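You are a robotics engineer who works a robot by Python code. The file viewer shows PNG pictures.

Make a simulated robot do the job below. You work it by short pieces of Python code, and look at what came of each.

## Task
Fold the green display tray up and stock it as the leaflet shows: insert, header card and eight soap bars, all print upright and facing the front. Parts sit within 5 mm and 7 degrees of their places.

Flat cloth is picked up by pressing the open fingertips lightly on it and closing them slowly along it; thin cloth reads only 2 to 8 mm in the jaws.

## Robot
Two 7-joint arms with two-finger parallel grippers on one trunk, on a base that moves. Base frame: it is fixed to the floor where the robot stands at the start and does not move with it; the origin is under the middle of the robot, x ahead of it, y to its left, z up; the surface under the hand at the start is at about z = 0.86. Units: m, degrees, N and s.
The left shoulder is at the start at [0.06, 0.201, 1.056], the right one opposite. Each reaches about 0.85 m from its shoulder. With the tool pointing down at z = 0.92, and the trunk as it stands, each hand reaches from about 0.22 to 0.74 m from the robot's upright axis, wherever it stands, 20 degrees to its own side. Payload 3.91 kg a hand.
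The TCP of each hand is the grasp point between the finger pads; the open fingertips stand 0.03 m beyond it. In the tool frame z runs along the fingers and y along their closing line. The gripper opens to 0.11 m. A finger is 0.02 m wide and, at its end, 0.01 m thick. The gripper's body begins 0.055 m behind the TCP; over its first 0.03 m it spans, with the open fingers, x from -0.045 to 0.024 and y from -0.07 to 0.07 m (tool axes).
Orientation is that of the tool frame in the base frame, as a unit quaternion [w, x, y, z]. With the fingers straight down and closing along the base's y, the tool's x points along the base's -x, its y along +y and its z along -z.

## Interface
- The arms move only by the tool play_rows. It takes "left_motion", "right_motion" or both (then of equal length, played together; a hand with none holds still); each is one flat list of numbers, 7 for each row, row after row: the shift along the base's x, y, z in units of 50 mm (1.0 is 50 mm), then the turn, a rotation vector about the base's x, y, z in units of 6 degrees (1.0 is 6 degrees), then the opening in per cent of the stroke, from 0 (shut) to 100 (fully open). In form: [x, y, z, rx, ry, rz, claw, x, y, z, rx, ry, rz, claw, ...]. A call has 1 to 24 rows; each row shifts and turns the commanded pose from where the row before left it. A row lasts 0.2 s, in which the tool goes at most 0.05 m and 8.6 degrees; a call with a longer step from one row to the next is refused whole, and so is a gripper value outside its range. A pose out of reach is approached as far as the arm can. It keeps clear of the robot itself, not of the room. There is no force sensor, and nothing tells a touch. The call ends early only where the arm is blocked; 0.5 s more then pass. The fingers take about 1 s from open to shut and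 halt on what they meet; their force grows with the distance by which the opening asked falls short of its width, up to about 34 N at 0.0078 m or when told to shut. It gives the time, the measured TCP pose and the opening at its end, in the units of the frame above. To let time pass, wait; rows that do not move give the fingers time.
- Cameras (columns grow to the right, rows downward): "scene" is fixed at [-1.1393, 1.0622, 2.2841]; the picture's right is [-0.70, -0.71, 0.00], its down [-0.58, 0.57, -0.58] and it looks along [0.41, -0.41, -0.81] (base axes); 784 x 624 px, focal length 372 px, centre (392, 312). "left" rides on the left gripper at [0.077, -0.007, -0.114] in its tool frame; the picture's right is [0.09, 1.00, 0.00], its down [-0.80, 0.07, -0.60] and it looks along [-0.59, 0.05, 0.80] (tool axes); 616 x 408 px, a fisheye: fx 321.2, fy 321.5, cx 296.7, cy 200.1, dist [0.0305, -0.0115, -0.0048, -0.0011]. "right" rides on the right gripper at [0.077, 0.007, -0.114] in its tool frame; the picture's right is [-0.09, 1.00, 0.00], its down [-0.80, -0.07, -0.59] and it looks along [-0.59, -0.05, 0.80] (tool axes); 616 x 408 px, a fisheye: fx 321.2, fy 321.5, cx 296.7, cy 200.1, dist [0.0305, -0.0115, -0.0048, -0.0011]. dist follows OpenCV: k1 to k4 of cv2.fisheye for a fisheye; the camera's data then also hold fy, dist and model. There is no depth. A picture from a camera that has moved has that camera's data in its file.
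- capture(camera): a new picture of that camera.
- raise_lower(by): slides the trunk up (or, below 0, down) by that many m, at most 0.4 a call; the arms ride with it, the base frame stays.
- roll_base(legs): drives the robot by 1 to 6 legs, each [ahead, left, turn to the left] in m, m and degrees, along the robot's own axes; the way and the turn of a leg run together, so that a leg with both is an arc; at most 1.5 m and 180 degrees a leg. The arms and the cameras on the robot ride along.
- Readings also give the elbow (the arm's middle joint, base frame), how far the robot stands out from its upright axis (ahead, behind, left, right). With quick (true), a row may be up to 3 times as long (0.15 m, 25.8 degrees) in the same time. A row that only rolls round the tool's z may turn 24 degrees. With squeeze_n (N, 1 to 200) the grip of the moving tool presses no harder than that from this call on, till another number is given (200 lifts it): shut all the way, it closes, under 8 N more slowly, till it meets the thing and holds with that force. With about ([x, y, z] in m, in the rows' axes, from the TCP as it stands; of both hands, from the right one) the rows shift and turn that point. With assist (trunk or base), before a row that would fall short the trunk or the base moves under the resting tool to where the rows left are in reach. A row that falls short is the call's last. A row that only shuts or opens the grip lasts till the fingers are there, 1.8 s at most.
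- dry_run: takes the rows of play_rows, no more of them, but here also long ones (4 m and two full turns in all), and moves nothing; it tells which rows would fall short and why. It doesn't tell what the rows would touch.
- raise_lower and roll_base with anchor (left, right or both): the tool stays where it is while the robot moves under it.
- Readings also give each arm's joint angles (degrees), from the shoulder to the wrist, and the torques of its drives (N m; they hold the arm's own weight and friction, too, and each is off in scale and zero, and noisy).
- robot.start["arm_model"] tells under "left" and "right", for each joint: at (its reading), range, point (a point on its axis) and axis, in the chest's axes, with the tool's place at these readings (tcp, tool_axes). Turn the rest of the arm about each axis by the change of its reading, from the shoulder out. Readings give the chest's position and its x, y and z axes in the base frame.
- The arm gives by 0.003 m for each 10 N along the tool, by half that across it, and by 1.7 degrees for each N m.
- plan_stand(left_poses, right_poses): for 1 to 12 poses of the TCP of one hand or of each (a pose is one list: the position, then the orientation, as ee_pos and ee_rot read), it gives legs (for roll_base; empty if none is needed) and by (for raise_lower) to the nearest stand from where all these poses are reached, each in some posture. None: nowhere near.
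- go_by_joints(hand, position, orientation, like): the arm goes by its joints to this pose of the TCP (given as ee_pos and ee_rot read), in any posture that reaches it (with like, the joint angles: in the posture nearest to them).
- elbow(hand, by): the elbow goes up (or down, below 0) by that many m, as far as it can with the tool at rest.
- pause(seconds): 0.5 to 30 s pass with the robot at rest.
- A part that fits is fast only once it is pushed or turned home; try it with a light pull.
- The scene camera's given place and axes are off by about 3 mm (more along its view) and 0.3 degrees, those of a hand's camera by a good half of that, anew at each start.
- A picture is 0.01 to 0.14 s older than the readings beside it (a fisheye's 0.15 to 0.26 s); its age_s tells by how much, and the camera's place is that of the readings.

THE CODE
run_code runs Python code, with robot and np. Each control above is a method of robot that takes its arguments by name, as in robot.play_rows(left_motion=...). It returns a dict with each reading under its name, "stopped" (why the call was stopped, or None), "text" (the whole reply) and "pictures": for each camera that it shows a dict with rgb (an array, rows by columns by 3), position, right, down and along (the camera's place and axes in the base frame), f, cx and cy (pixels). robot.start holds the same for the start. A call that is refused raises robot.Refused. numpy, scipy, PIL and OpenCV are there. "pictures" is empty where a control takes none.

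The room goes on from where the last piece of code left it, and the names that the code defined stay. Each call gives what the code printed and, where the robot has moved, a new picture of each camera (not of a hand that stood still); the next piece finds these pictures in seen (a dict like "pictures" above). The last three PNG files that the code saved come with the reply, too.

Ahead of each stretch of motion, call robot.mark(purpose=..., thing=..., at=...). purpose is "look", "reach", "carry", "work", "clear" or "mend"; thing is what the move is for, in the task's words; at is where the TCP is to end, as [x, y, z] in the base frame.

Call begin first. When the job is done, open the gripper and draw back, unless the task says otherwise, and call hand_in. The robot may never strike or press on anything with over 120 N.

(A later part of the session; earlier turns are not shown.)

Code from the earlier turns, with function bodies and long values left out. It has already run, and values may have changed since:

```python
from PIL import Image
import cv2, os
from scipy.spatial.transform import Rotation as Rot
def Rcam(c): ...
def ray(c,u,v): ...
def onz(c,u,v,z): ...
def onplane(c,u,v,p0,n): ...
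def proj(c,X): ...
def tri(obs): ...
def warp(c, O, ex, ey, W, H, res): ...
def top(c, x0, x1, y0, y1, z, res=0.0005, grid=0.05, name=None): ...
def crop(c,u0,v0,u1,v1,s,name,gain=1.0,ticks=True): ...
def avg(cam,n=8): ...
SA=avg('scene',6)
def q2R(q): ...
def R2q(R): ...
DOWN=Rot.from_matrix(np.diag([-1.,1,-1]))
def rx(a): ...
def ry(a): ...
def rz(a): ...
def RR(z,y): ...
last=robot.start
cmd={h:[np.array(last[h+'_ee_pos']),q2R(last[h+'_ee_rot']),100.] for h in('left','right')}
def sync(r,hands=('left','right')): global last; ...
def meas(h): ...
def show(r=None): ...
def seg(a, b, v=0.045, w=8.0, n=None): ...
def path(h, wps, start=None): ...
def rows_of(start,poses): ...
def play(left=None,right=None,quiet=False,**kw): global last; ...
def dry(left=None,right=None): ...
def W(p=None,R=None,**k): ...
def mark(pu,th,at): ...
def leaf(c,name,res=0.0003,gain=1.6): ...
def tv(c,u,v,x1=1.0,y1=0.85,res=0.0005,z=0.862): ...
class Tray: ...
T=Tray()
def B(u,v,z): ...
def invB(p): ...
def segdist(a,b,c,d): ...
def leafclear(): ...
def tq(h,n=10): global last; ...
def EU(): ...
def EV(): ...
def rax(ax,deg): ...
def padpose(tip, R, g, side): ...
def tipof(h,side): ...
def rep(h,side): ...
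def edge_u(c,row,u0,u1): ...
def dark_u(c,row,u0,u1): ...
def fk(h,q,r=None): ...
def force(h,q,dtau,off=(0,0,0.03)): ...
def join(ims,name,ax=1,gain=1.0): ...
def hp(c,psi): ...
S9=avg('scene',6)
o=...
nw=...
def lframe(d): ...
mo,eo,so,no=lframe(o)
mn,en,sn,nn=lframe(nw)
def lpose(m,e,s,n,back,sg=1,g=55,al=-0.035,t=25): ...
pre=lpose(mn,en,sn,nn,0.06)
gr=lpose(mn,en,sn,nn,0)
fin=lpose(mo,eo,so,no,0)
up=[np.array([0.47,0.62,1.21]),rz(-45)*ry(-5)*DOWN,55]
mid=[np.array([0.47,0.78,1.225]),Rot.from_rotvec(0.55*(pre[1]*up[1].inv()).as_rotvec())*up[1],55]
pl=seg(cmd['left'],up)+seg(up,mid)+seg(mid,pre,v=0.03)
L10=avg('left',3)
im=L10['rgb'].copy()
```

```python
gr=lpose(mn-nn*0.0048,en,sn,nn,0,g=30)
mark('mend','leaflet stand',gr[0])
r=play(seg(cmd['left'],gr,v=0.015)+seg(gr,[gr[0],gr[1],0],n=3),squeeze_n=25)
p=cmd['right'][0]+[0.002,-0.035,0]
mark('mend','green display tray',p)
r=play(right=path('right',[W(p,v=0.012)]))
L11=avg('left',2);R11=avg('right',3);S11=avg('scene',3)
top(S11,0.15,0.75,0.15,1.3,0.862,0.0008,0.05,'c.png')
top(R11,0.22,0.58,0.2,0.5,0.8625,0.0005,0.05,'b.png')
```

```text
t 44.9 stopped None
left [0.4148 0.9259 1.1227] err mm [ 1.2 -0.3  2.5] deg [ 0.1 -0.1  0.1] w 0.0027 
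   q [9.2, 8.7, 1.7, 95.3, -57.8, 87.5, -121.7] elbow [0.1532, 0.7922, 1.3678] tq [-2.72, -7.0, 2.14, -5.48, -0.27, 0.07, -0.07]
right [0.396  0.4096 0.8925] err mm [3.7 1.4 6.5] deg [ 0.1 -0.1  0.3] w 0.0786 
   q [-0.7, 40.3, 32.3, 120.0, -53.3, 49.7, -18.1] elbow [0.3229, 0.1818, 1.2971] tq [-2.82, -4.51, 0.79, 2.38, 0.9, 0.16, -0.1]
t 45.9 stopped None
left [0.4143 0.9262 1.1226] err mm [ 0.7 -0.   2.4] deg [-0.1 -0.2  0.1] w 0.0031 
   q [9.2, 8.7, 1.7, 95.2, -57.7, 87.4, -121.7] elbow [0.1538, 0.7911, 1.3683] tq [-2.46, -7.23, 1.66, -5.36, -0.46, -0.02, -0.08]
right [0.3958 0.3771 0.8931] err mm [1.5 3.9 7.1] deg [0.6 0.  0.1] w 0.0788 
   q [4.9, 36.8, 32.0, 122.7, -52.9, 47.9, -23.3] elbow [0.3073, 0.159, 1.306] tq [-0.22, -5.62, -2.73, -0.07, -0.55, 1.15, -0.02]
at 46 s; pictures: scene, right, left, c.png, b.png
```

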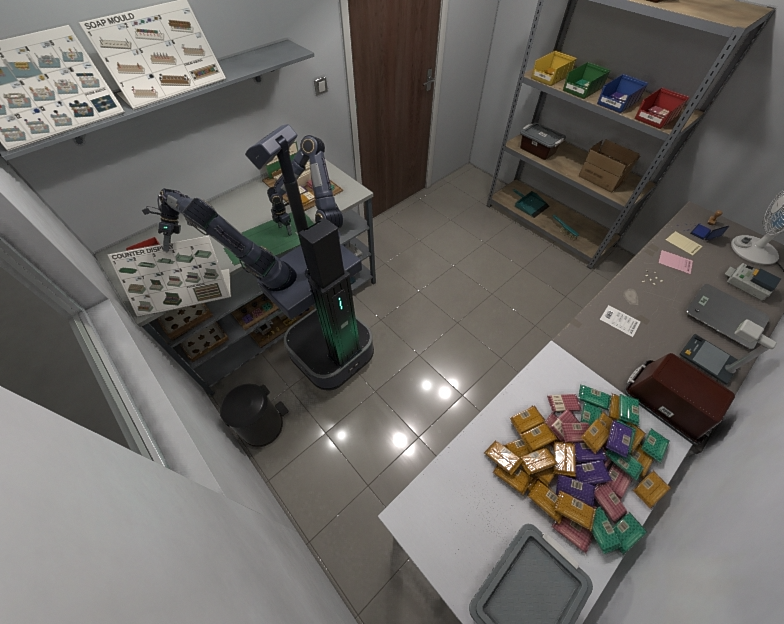

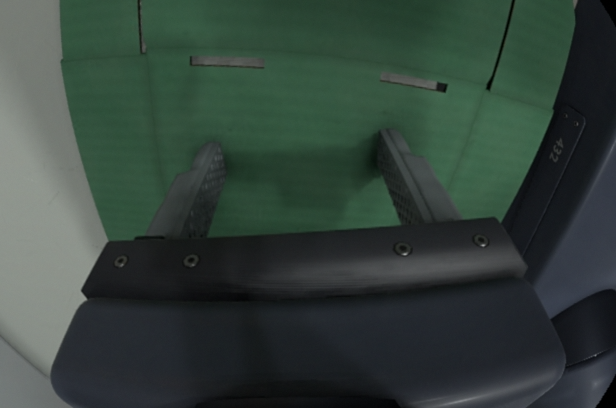

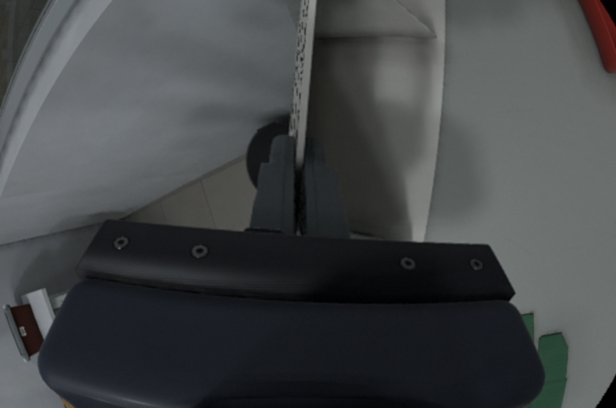

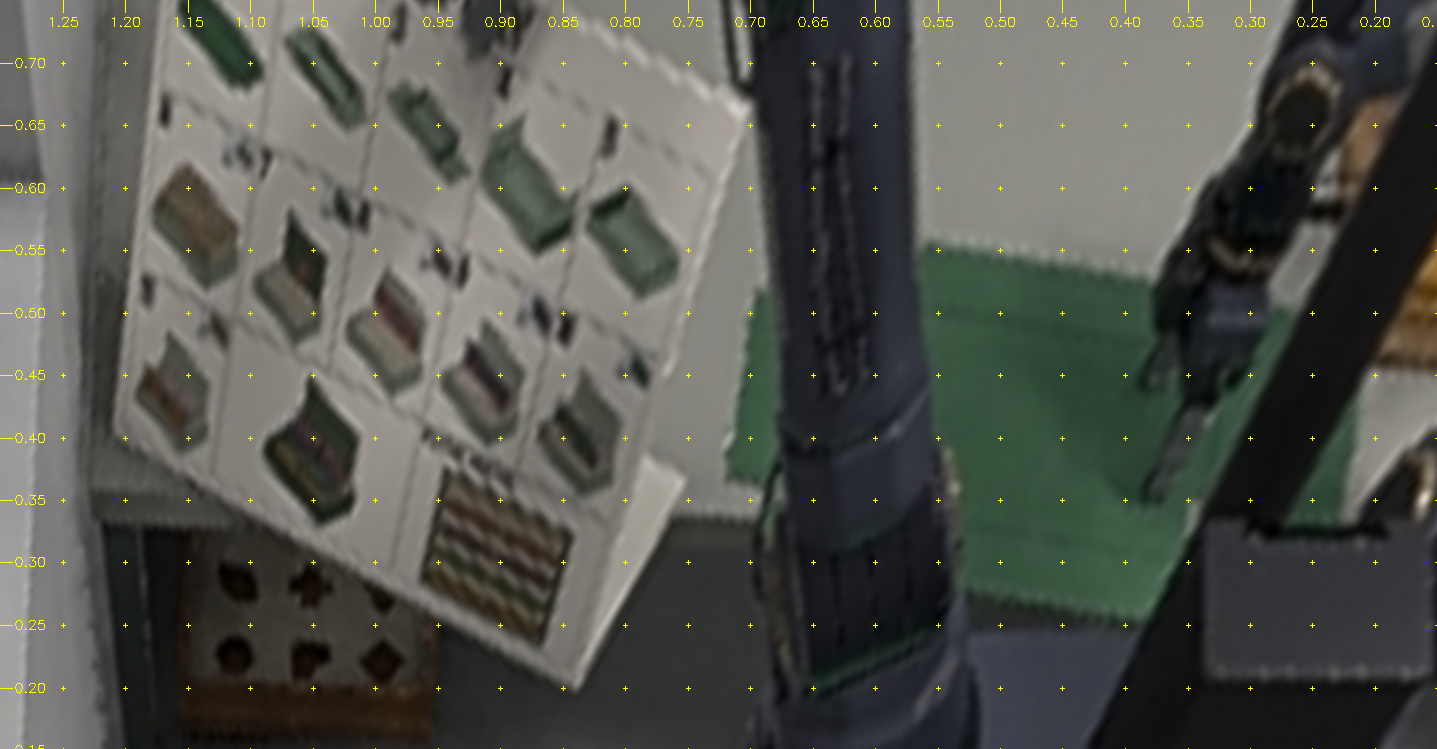

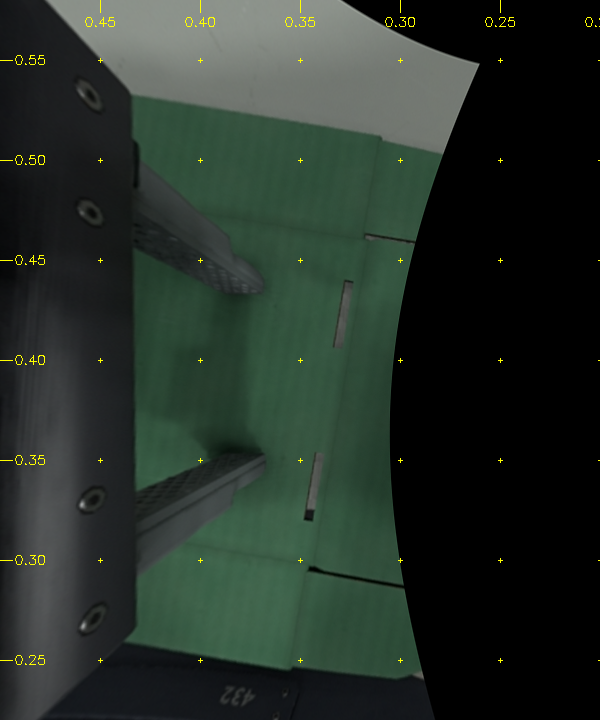

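```python
dR=rz(26.7)
fin=[mo+np.array([0,0.007,0])+dR.apply(cmd['left'][0]-mn),dR*cmd['left'][1],0]
pl=seg(cmd['left'],fin,n=12);dry(pl)
mark('mend','leaflet stand',fin[0])
r=play(pl)
S12=avg('scene',4)
crop(S12,90,200,260,335,8,'a.png')
```

```text
every row is in reach
t 48.9 stopped None
left [0.5327 0.9231 1.1212] err mm [1.2 0.3 1. ] deg [-0.2 -0.2 -0. ] w 0.0031 
   q [7.3, 38.5, -1.5, 50.6, -50.8, 109.9, -112.6] elbow [0.3109, 0.786, 1.2935] tq [-4.95, -15.03, 0.69, -6.36, -0.72, 0.75, -0.1]
right [0.3959 0.3771 0.8931] err mm [1.6 3.9 7.1] deg [0.5 0.  0.1] w 0.0788 
   q [4.8, 36.7, 31.9, 122.7, -52.9, 48.0, -23.2] elbow [0.3073, 0.159, 1.306] tq [-0.09, -6.39, -2.32, -0.06, -0.56, 0.91, 0.08]
at 49 s; pictures: scene, left, a.png
```

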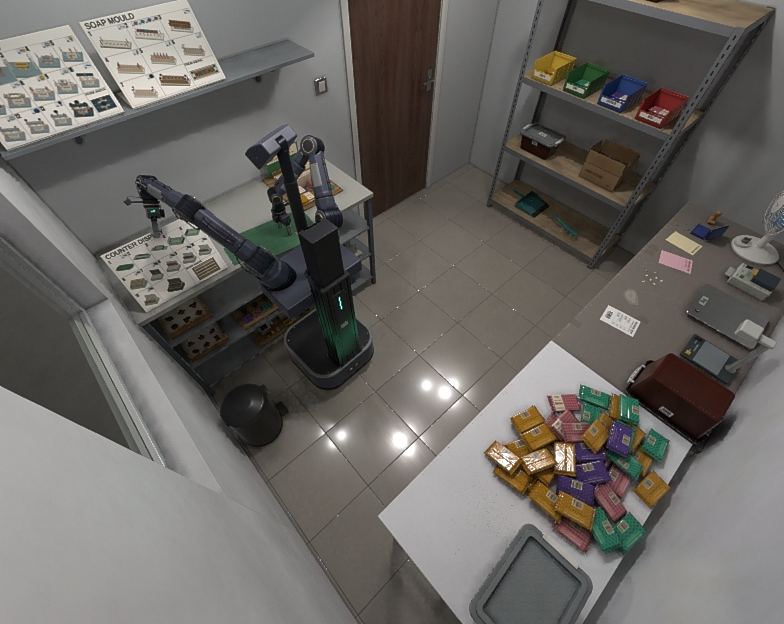

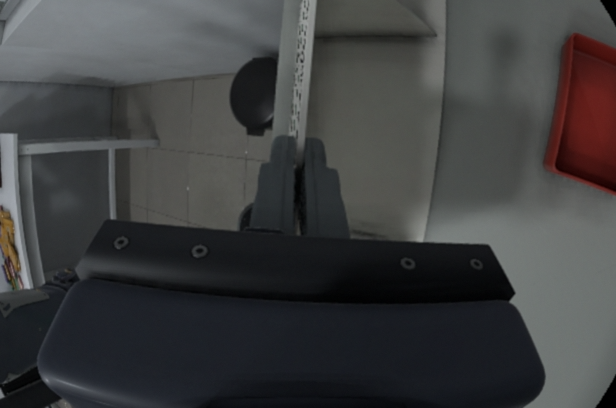

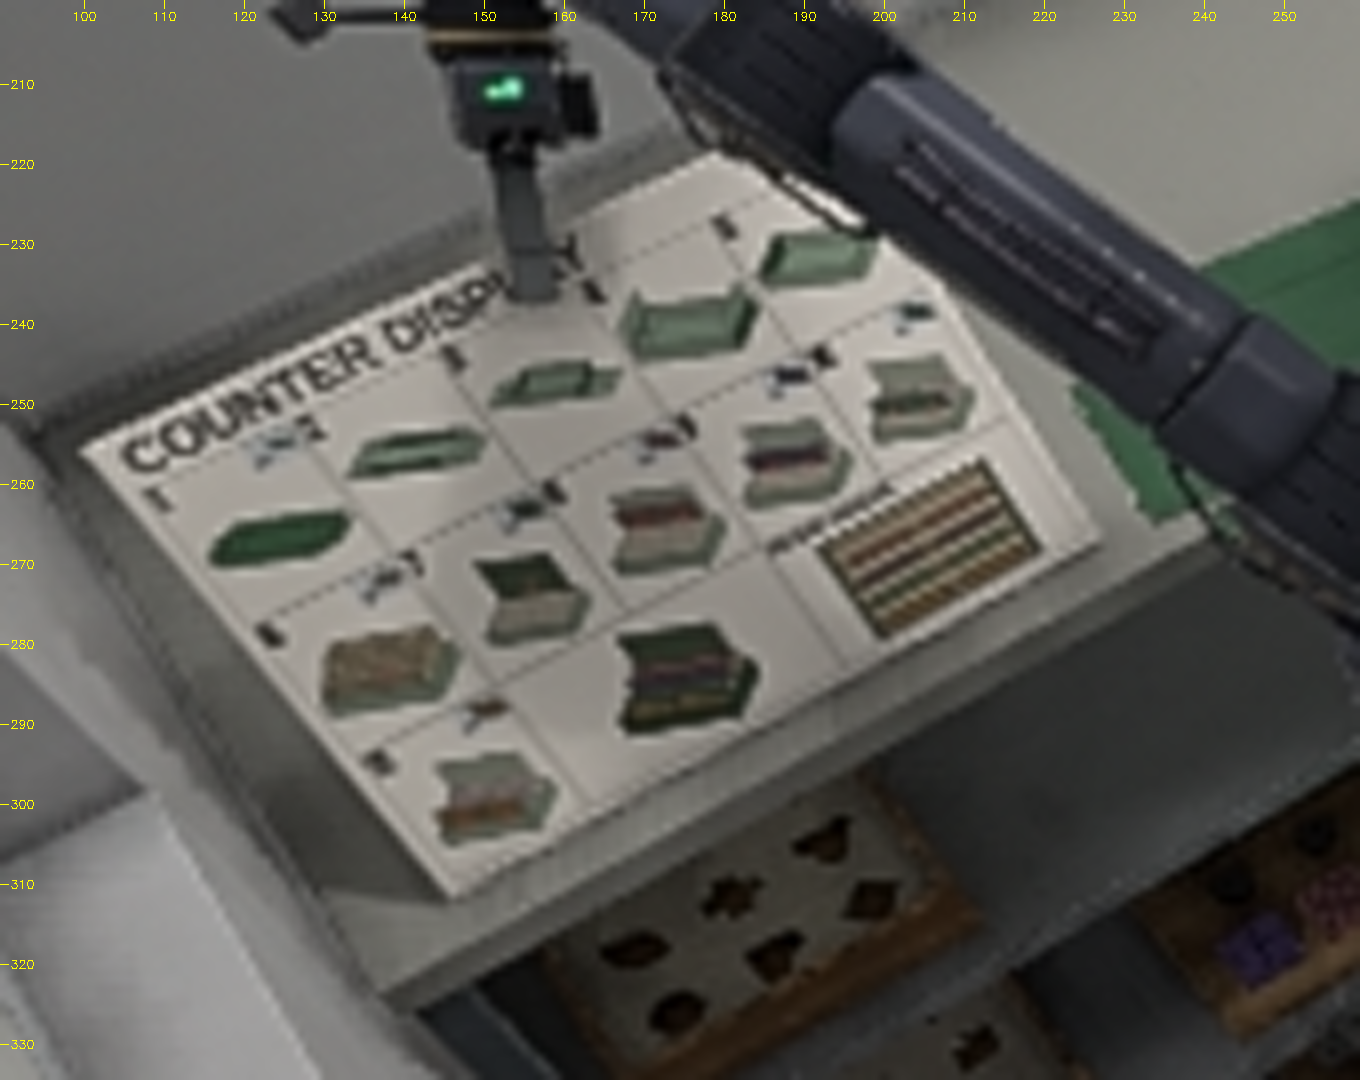

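```python
c=cmd['left'];zt=c[1].apply([0,0,1])
a=[c[0],c[1],60];b=[c[0]-zt*0.03+[0,0,0.012],rax(eo,-8)*c[1],60];d=[c[0]+[-0.01,-0.06,0.085],rz(15)*rax(eo,-22)*c[1],45]
pl=[a]+seg(a,b,n=2)+seg(b,d,n=3);dry(pl)
mark('clear','leaflet stand',d[0])
r=play(pl,squeeze_n=200)
```

```text
every row is in reach
t 51.2 stopped None
left [0.523  0.8618 1.2065] err mm [ 1.5 -1.   1.3] deg [-0.3  0.  -0.2] w 0.0489 
   q [-1.2, 27.7, 0.0, 52.4, -44.9, 110.9, -88.2] elbow [0.265, 0.768, 1.34] tq [-3.7, -11.71, 1.3, -6.19, -0.3, 0.33, -0.04]
right [0.3959 0.377  0.8931] err mm [1.6 3.8 7.1] deg [0.5 0.  0.1] w 0.0788 
   q [4.8, 36.7, 31.9, 122.7, -52.9, 48.0, -23.2] elbow [0.3073, 0.159, 1.306] tq [0.1, -6.74, -2.25, -0.08, -0.69, 0.76, 0.07]
at 51 s; pictures: scene, left
```

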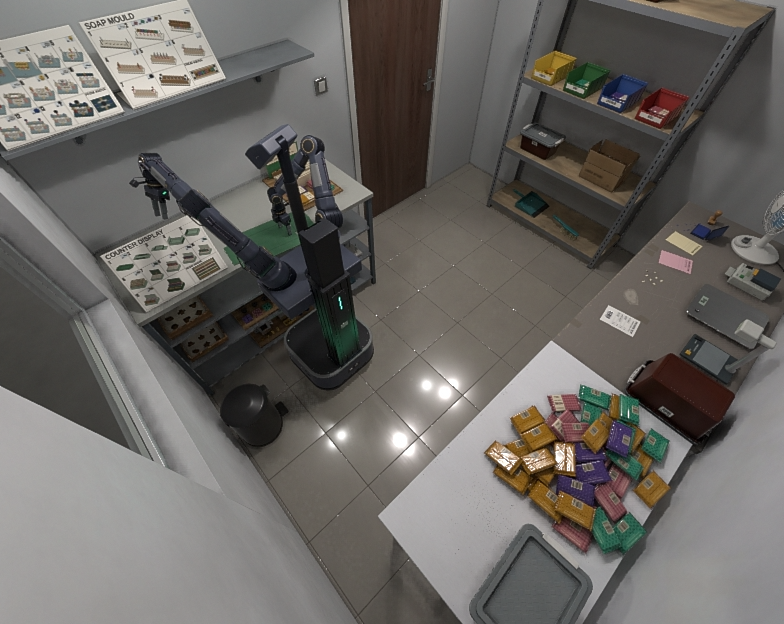

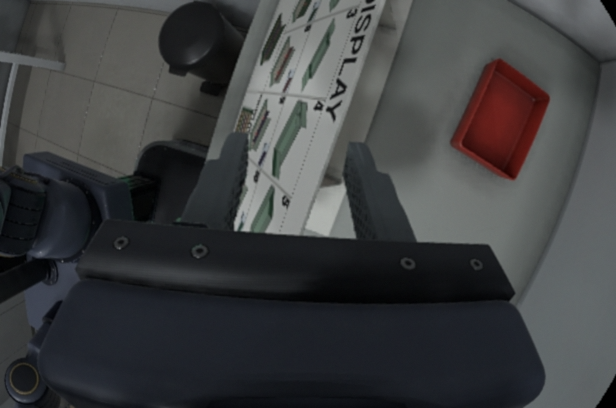

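```python
mark('reach','front wall of the tray',[0.30,0.86,1.2])
r=robot.roll_base(legs=[[-0.22,0,0]],anchor='right');print(r['text'])
oldR=cmd['right'][0].copy();sync(r)
R13=avg('right',3);S13=avg('scene',3)
top(R13,0.22,0.58,0.2,0.5,0.8625,0.0005,0.05,'b.png')
top(S13,0.15,0.75,0.15,0.85,0.862,0.0006,0.05,'c.png')
```

```text
time_s: 56.1
left_ee_pos: [0.2989, 0.8617, 1.2066]
left_ee_rot: [-0.213, 0.62, 0.752, 0.075]
left_grip_width: 0.0489
left_joint angles: [-1.2, 27.5, 0.0, 52.5, -44.9, 111.0, -88.3]
left_joint torques: [-4.08, -12.11, 1.06, -6.15, -0.36, 0.23, -0.04]
left_elbow: [0.035, 0.7682, 1.3376]
right_ee_pos: [0.3959, 0.3769, 0.8931]
right_ee_rot: [-0.002, 0.713, -0.701, -0.002]
right_grip_width: 0.0788
right_joint angles: [4.4, 59.1, 31.1, 72.4, -50.0, 68.5, -50.8]
right_joint torques: [-1.85, -9.88, -0.75, 0.34, -0.08, 0.61, 0.17]
right_elbow: [0.1766, 0.1847, 1.2097]
trunk travel left (down, up): [-0.5, 0.09]
robot x, y, heading: [-0.1794, 0.4645, 0.4]
stands out: [0.63, 0.287, 0.438, 0.361]
chest position: [-0.1775, 0.4671, 1.0569]
chest axes: [[1.0, 0.0056, -0.0014], [-0.0056, 1.0, -0.0008], [0.0013, 0.0008, 1.0]]
at 56 s; pictures: scene, left, b.png, c.png
```

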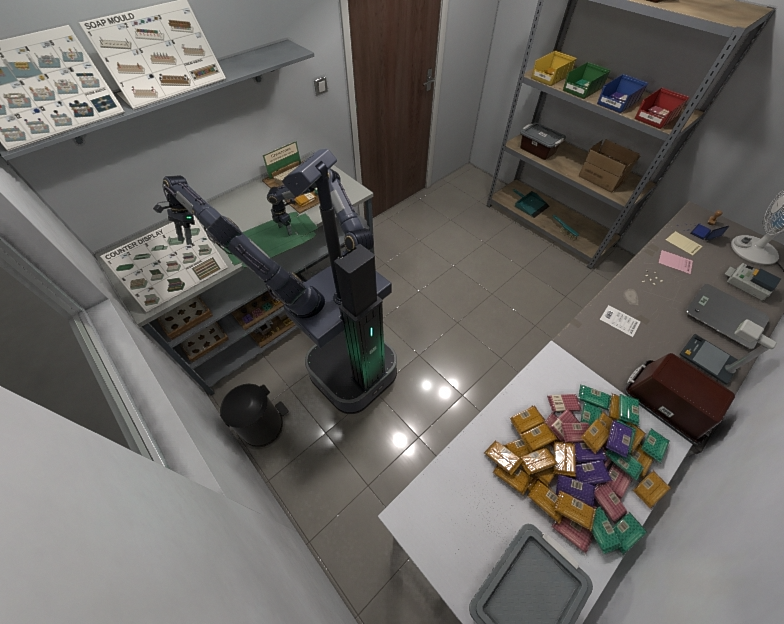

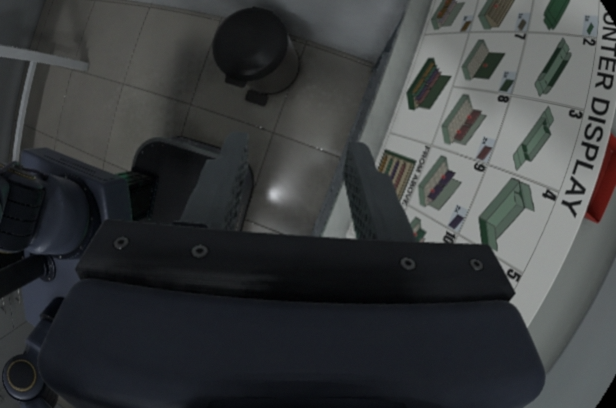

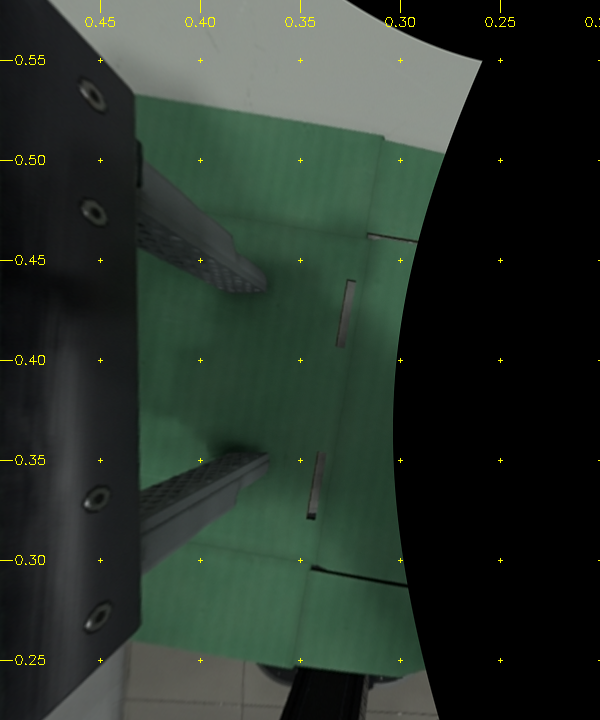

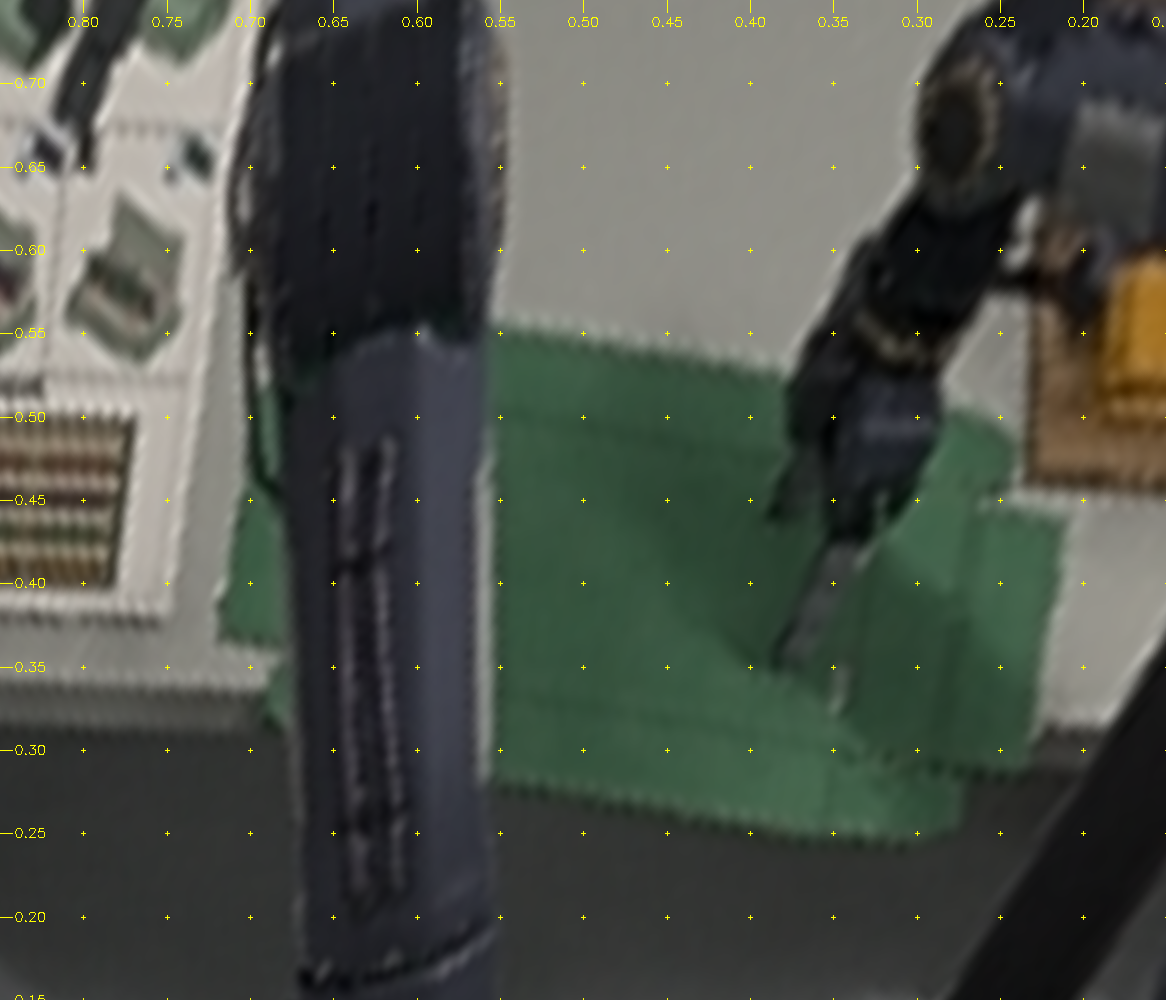

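```python
cmd['right'][0]=oldR.copy()
T.c=np.array([0.402,0.4625]);T.psi=-9.8
def ramp(u,v,z,g=25,tilt=45,yaw=None):
    R=rz(T.psi if yaw is None else yaw)*ry(-tilt)*DOWN
    return [B(u,v,z)-R.apply([-0.01,0,0.03]),R,g]
u=-0.045
a=ramp(u+0.04,-0.185,0.90);b=ramp(u,-0.155,0.848);c=ramp(u,-0.120,0.840)
m=[np.array([0.245,0.70,1.10]),rz(-45)*ry(-15)*DOWN,35]
pl=seg(cmd['left'],m)+seg(m,a)+seg(a,b,v=0.03)+seg(b,c,v=0.018)
print(len(pl));dry(pl)
sweep=[ramp(u,v,z) for v,z in[(-0.118,0.852),(-0.116,0.865),(-0.114,0.877),(-0.110,0.887),(-0.103,0.894),(-0.094,0.898),(-0.085,0.899),(-0.077,0.898),(-0.071,0.897)]]
dry(pl[::2]+sweep)
```

```text
19
every row is in reach
every row is in reach
at 56 s; pictures: scene
```

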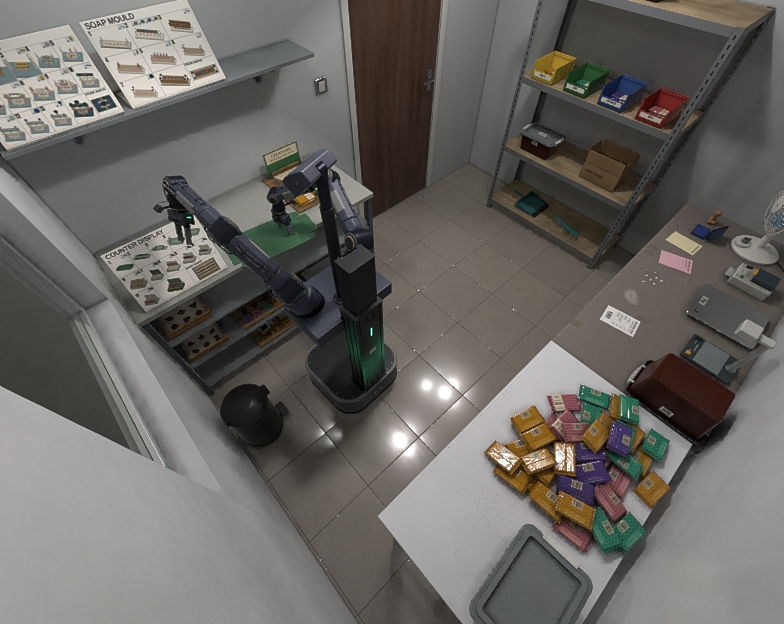

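```python
mark('reach','front wall of the tray',c[0])
r=play(pl)
L14=avg('left',2)
crop(L14,100,0,500,240,3,'a.png',1.6)
```

```text
t 61.3 stopped None
left [0.2469 0.4426 0.8551] err mm [-1.3 -0.8  1. ] deg [-0.1  0.3  0.1] w 0.027 
   q [-33.7, 55.7, 4.1, 124.4, -131.5, 47.4, 148.4] elbow [0.1144, 0.5878, 1.2894] tq [-3.52, -11.82, 1.71, -2.02, -0.33, 0.81, 0.02]
right [0.3969 0.3769 0.8923] err mm [2.6 3.7 6.3] deg [0. 0. 0.] w 0.0791 
   q [4.3, 59.0, 31.0, 72.5, -49.9, 68.5, -50.7] elbow [0.1723, 0.1892, 1.2125] tq [-5.48, -17.26, 3.69, -3.19, 0.01, 0.06, 0.02]
at 61 s; pictures: scene, left, a.png
```

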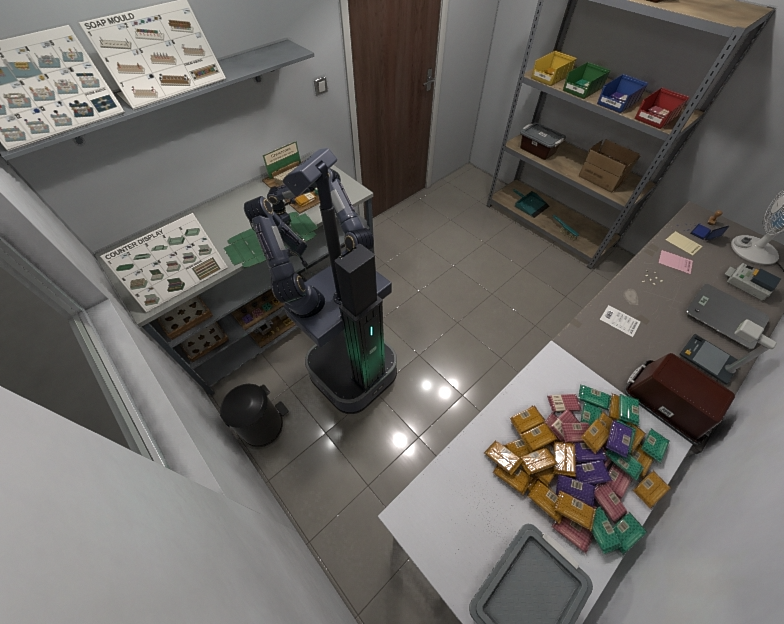

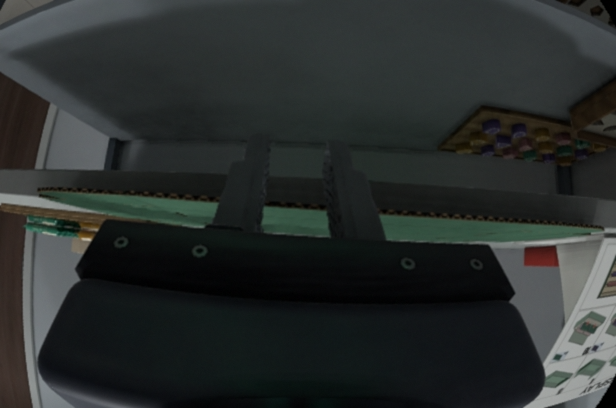

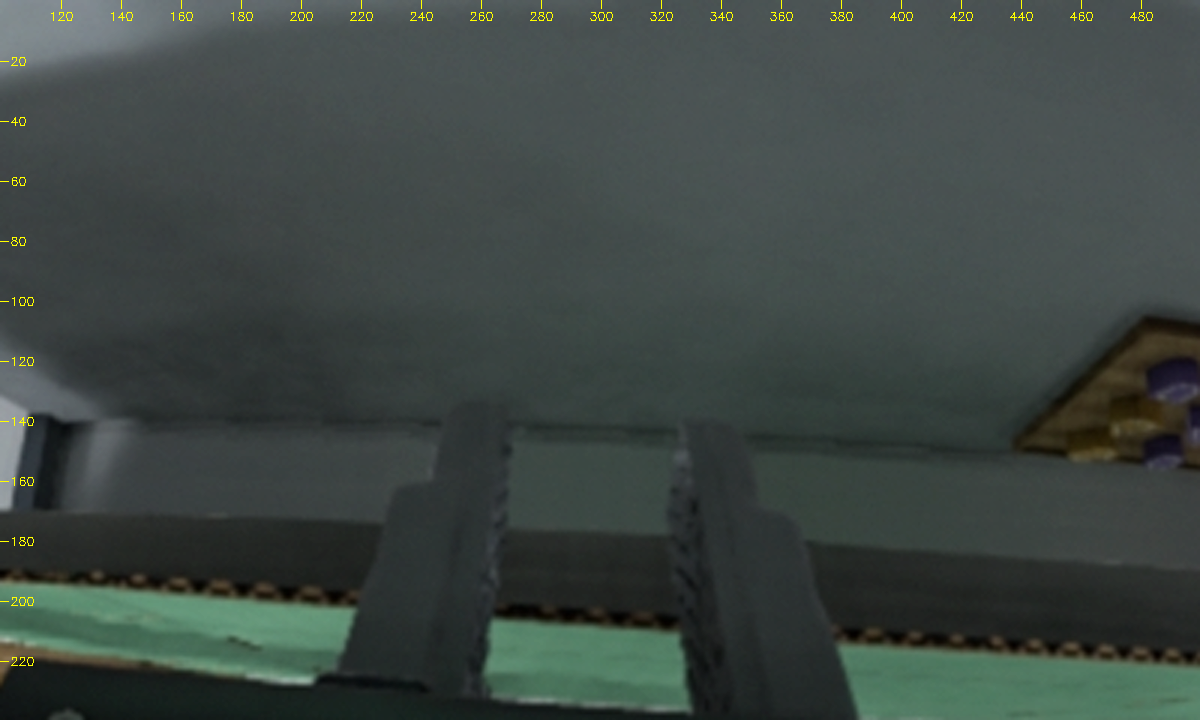

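```python
sync(last,['right'])
mark('work','front wall of the tray',sweep[-1][0])
r=play(right=path('right',[W(d=[0,0,-0.008],n=2)]),quiet=True);print(r['right_ee_pos'],r['right_joint torques'])
free=np.array(last['left_joint torques'])
r=play(sweep[:4],quiet=True);print(force('left',last['left_joint angles'],np.array(last['left_joint torques'])-free)[0],r['right_ee_pos'],r['right_joint torques'])
L15=avg('left',2);R15=avg('right',2)
join([crop(L15,0,0,616,240,2,'a.png',1.6),crop(R15,0,0,616,300,2,'a.png',1.4)],'a.png',0)
```

```text
[0.3969, 0.3769, 0.8922] [-2.93, -9.29, 0.64, -0.53, 0.06, -0.39, -0.02]
[ 1.3595 -0.5548  7.8069] [0.3972, 0.3771, 0.8924] [-3.35, -9.98, 0.87, -0.41, -0.04, -0.27, -0.01]
at 63 s; pictures: scene, left, a.png
```

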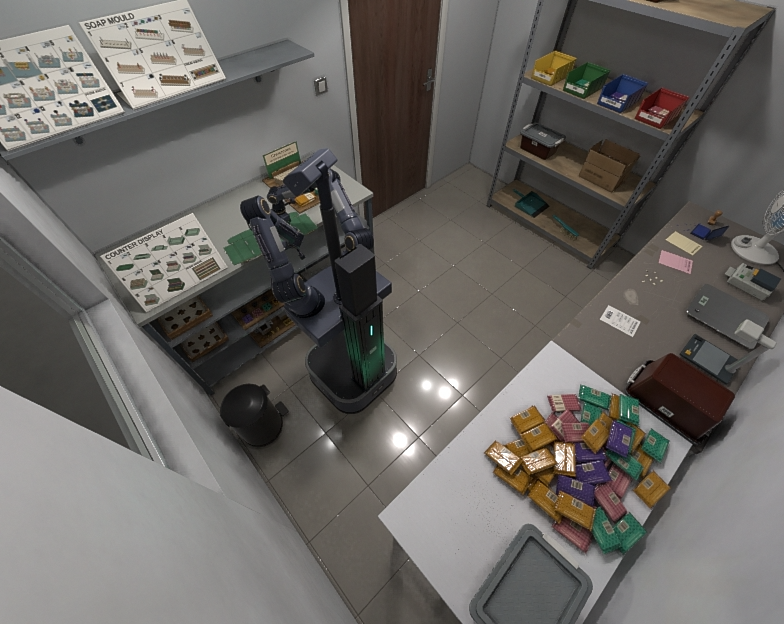

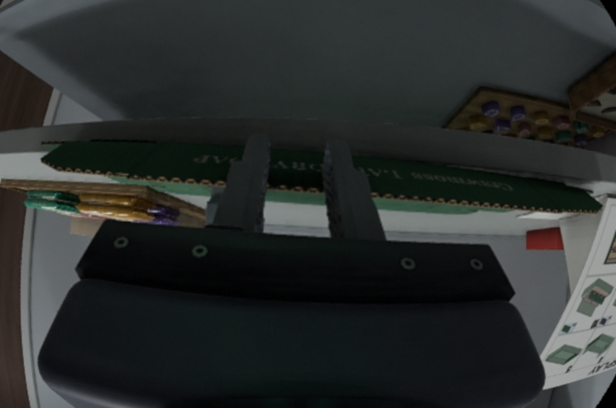

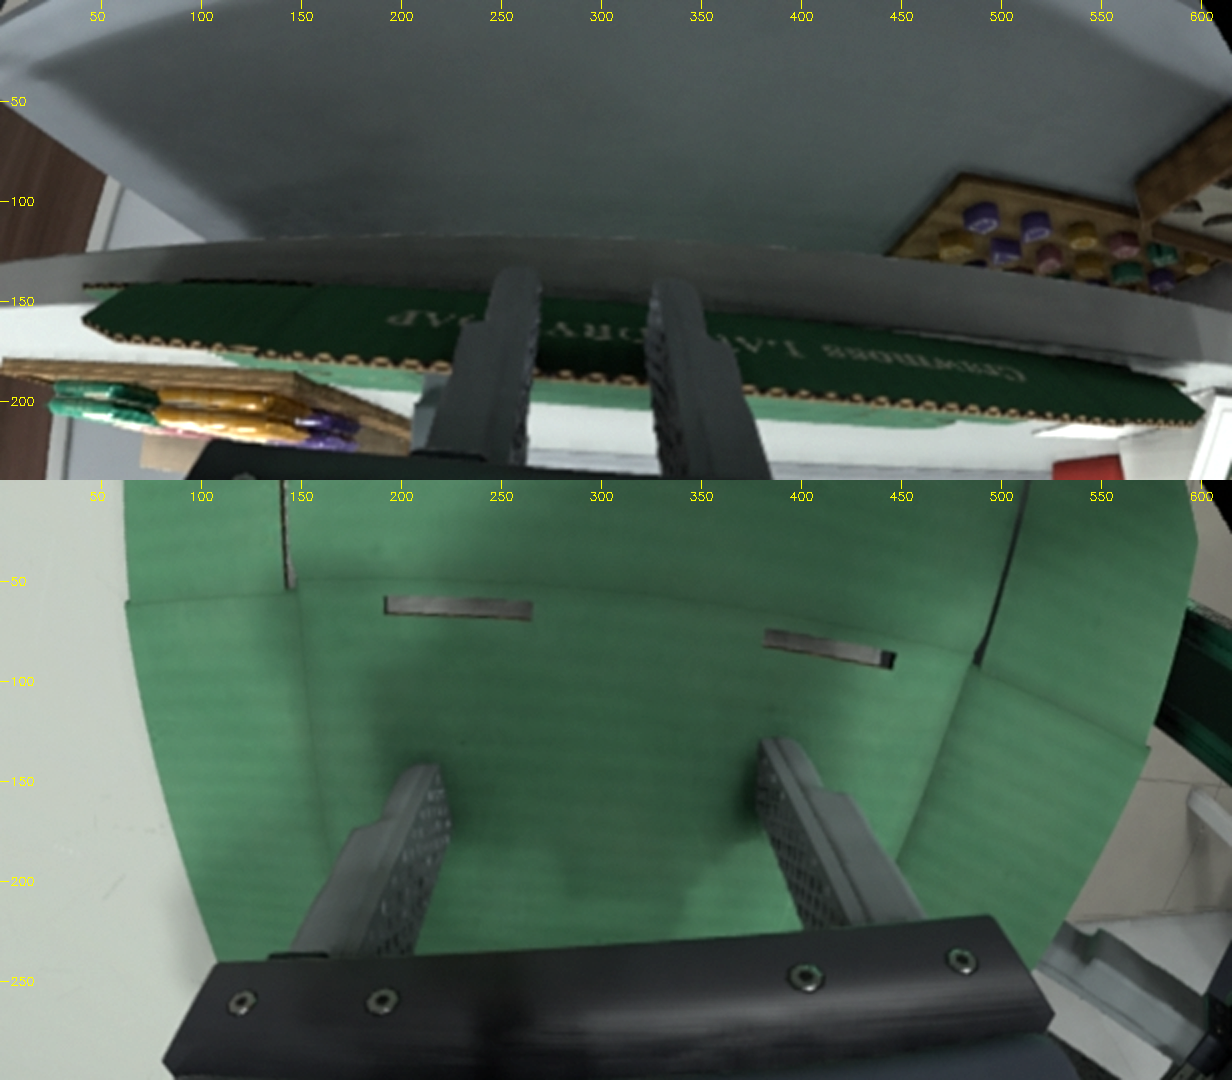

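```python
sweep=[ramp(u,v,z) for v,z in[(-0.104,0.896),(-0.096,0.902),(-0.086,0.905),(-0.076,0.905),(-0.066,0.903)]]
r=play(sweep,quiet=True);print(force('left',last['left_joint angles'],np.array(last['left_joint torques'])-free)[0],r['right_ee_pos'],r['right_joint torques'],invB(meas('left')[0]+meas('left')[1].apply([-0.01,0,0.03])))
L15=avg('left',2);R15=avg('right',2)
join([crop(L15,0,0,616,240,2,'a.png',1.6),crop(R15,0,0,616,300,2,'a.png',1.4)],'a.png',0)
```

```text
[ 7.9162 -3.9511  1.4346] [0.3974, 0.3764, 0.8934] [-3.68, -9.45, 1.07, 0.06, 0.26, 0.39, -0.19] [-0.0459 -0.0673  0.9039]
at 65 s; pictures: scene, left, a.png
```

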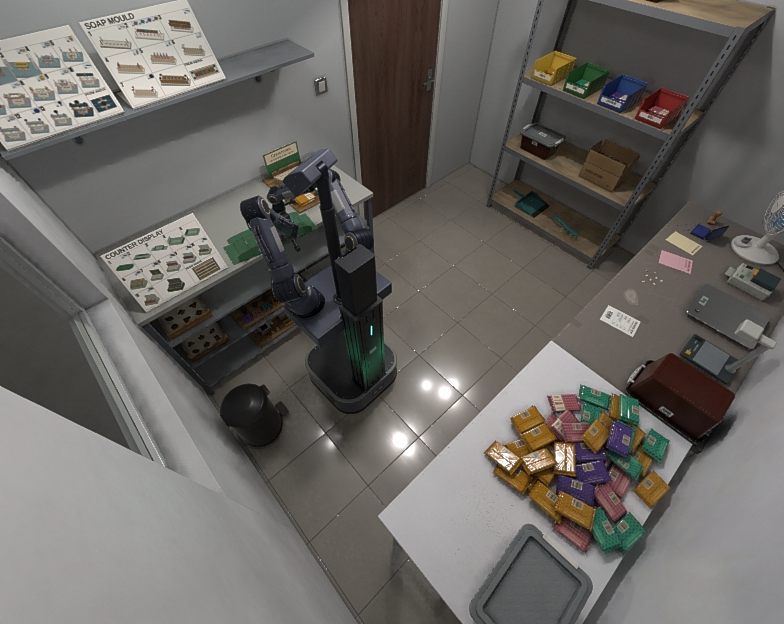

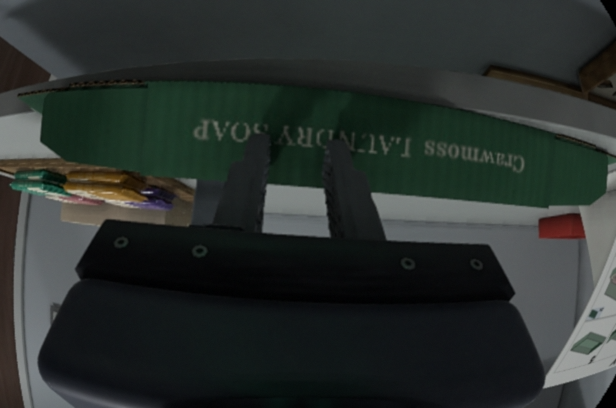

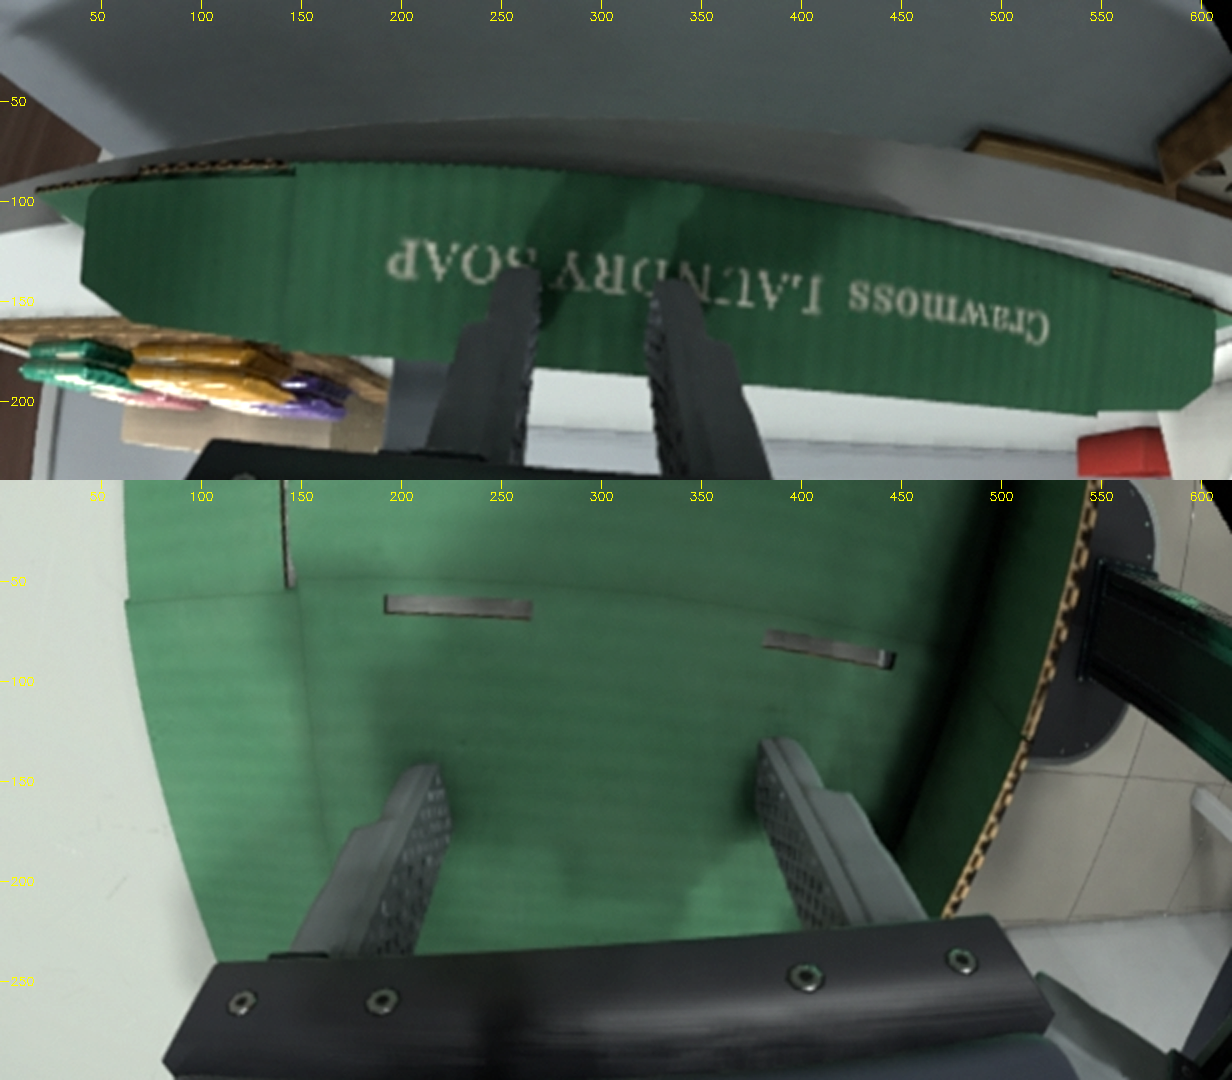

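```python
from scipy.optimize import brentq, least_squares
ZB=0.8632
def fitT(obs,z=None,upd=True):
    # obs: (cam,u,v,(bu,bv[,z])) picture points with known place on the tray
    X=np.array([onz(c,a,b,(m[2] if len(m)>2 else (z or ZB)))[:2] for c,a,b,m in obs]);M=np.array([[m[1],m[0]] for c,a,b,m in obs])
    def f(p):
        a=np.radians(p[2]);Rm=np.array([[np.cos(a),-np.sin(a)],[np.sin(a),np.cos(a)]]);return (M@Rm.T+p[:2]-X).ravel()
    s=least_squares(f,[*T.c,T.psi]);print('fit',s.x,'res mm',np.round(s.fun*1000,1))
    if upd: T.c=s.x[:2].copy();T.psi=s.x[2]
def wall_angle(c,px,py,side,H=0.052,hv=0.0825,zh=None,lo=30,hi=150):
    zh=zh or ZB-0.001
    def f(th):
        t=np.radians(th);return invB(onz(c,px,py,zh+H*np.sin(t)))[1]-side*(hv+H*np.cos(t))
    ths=np.arange(lo,hi,0.5);v=np.array([f(t) for t in ths]);return [float(ths[i]) for i in np.where(v[:-1]*v[1:]<=0)[0]]
def brown_u(c,row,u0,u1):
    p=c['rgb'][row-4:row+5,u0:u1].astype(float);s=np.clip(p[...,0]-p[...,2]-12,0,None)*(p[...,0]>p[...,1]);s=s.sum(0);return u0+(s*np.arange(len(s))).sum()/max(s.sum(),1e-9)
fitT([(R15,191.5,62,(-0.1265,0.0608)),(R15,265.5,65,(-0.1265,0.0268)),(R15,381.5,78.5,(-0.1265,-0.0268)),(R15,446.5,90,(-0.1265,-0.0608))],z=0.8622)
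print([wall_angle(R15,brown_u(R15,row,470,560),row,-1) for row in(150,190)])
ps=[ramp(u,v,z) for v,z in[(-0.085,0.904),(-0.105,0.903),(-0.125,0.905)]]
mark('clear','front wall of the tray',ps[-1][0])
r=play(ps,quiet=True)
L16=avg('left',2);R16=avg('right',3)
print([wall_angle(R16,brown_u(R16,row,480,600),row,-1) for row in(150,190)])
join([crop(L16,0,0,616,240,2,'a.png',1.6),crop(R16,0,0,616,300,2,'a.png',1.4)],'a.png',0)
```

```text
fit [ 0.4032  0.4601 -9.9862] res mm [-0.3  0.1  0.1 -0.   0.  -0.2  0.3  0.1]
[[107.0], [106.5]]
[[35.5, 65.5], [33.5, 67.0]]
at 66 s; pictures: scene, left, a.png
```

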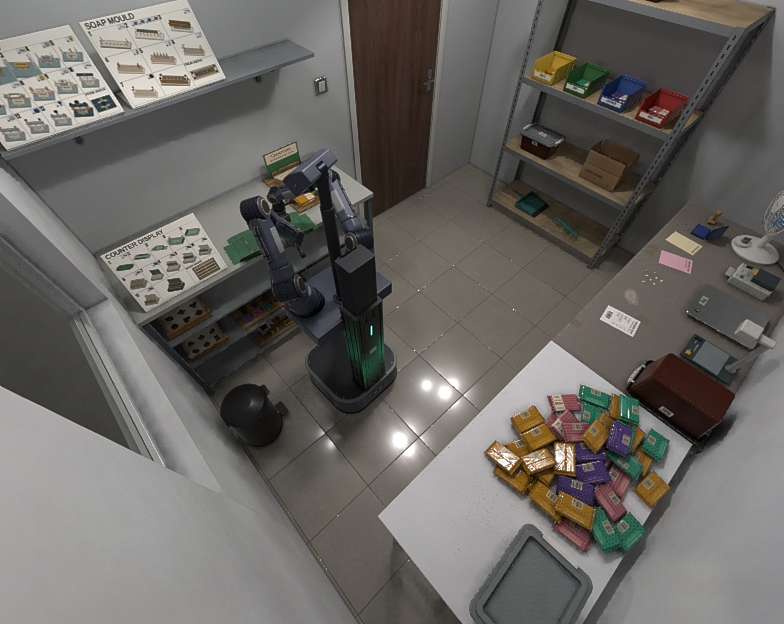

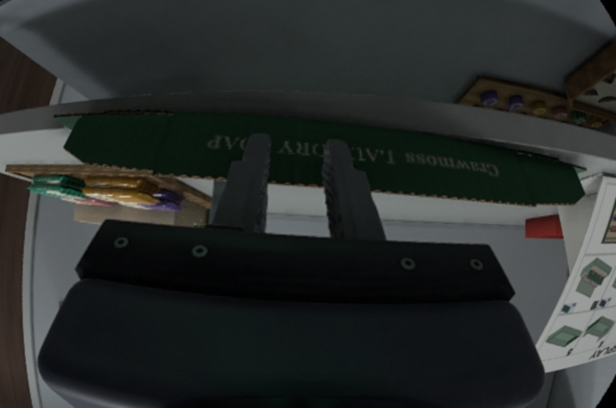

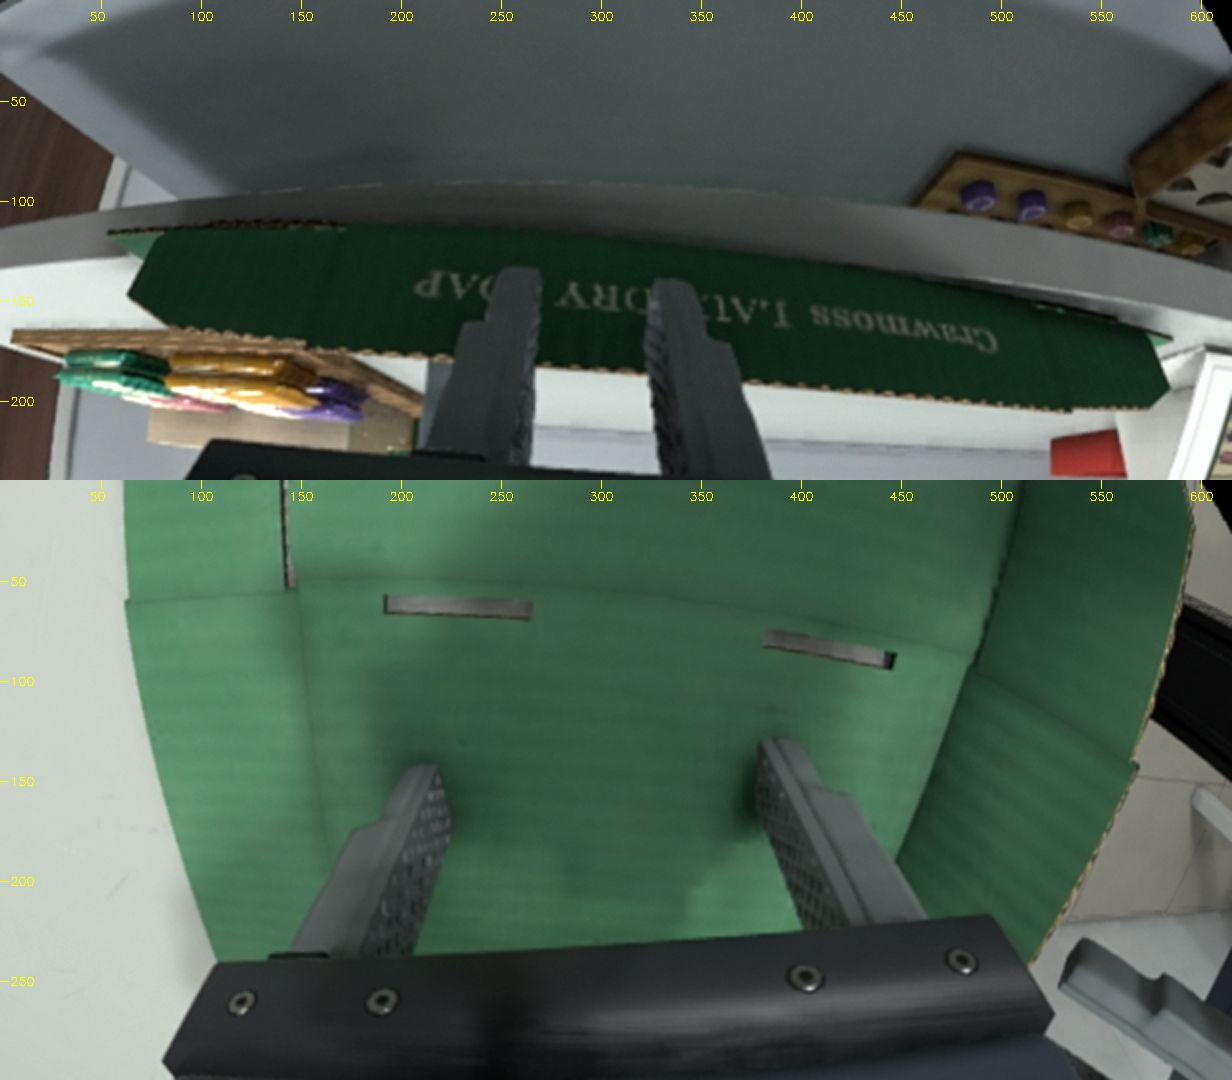

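```python
ZC={'left':0.8936,'right':0.8923}
Rh=rz(T.psi+90)*DOWN
pr=path('right',[W(d=[0,0,0.014],n=1),W(B(-0.075,0.026,0.899),Rh,g=50,n=2),W(B(-0.075,0.026,0.884),n=2)])
def arcE(th,r=0.042,side=-1): t=np.radians(th); return (side*(0.0825+r*np.cos(t)+0.0015*np.sin(t)),0.862+r*np.sin(t)-0.0015*np.cos(t))
sweep=[ramp(u,*arcE(th)) for th in(75,95,112,125,135,142,142,142)]
mark('work','front wall of the tray',sweep[-1][0])
r=play([cmd['left']]*4+sweep,pr,quiet=True)
print(force('left',last['left_joint angles'],np.array(last['left_joint torques'])-free)[0],r['right_ee_pos'],r['right_joint torques'])
L17=avg('left',2);R17=avg('right',3)
join([crop(L17,0,0,616,240,2,'a.png',1.6),crop(R17,0,0,616,300,2,'a.png',1.4)],'a.png',0)
```

```text
[ 9.2522 -2.2901 -8.0455] [0.4173, 0.381, 0.8935] [-4.01, -10.86, 1.36, -0.9, 0.13, -0.33, 0.05]
at 68 s; pictures: scene, right, left, a.png
```

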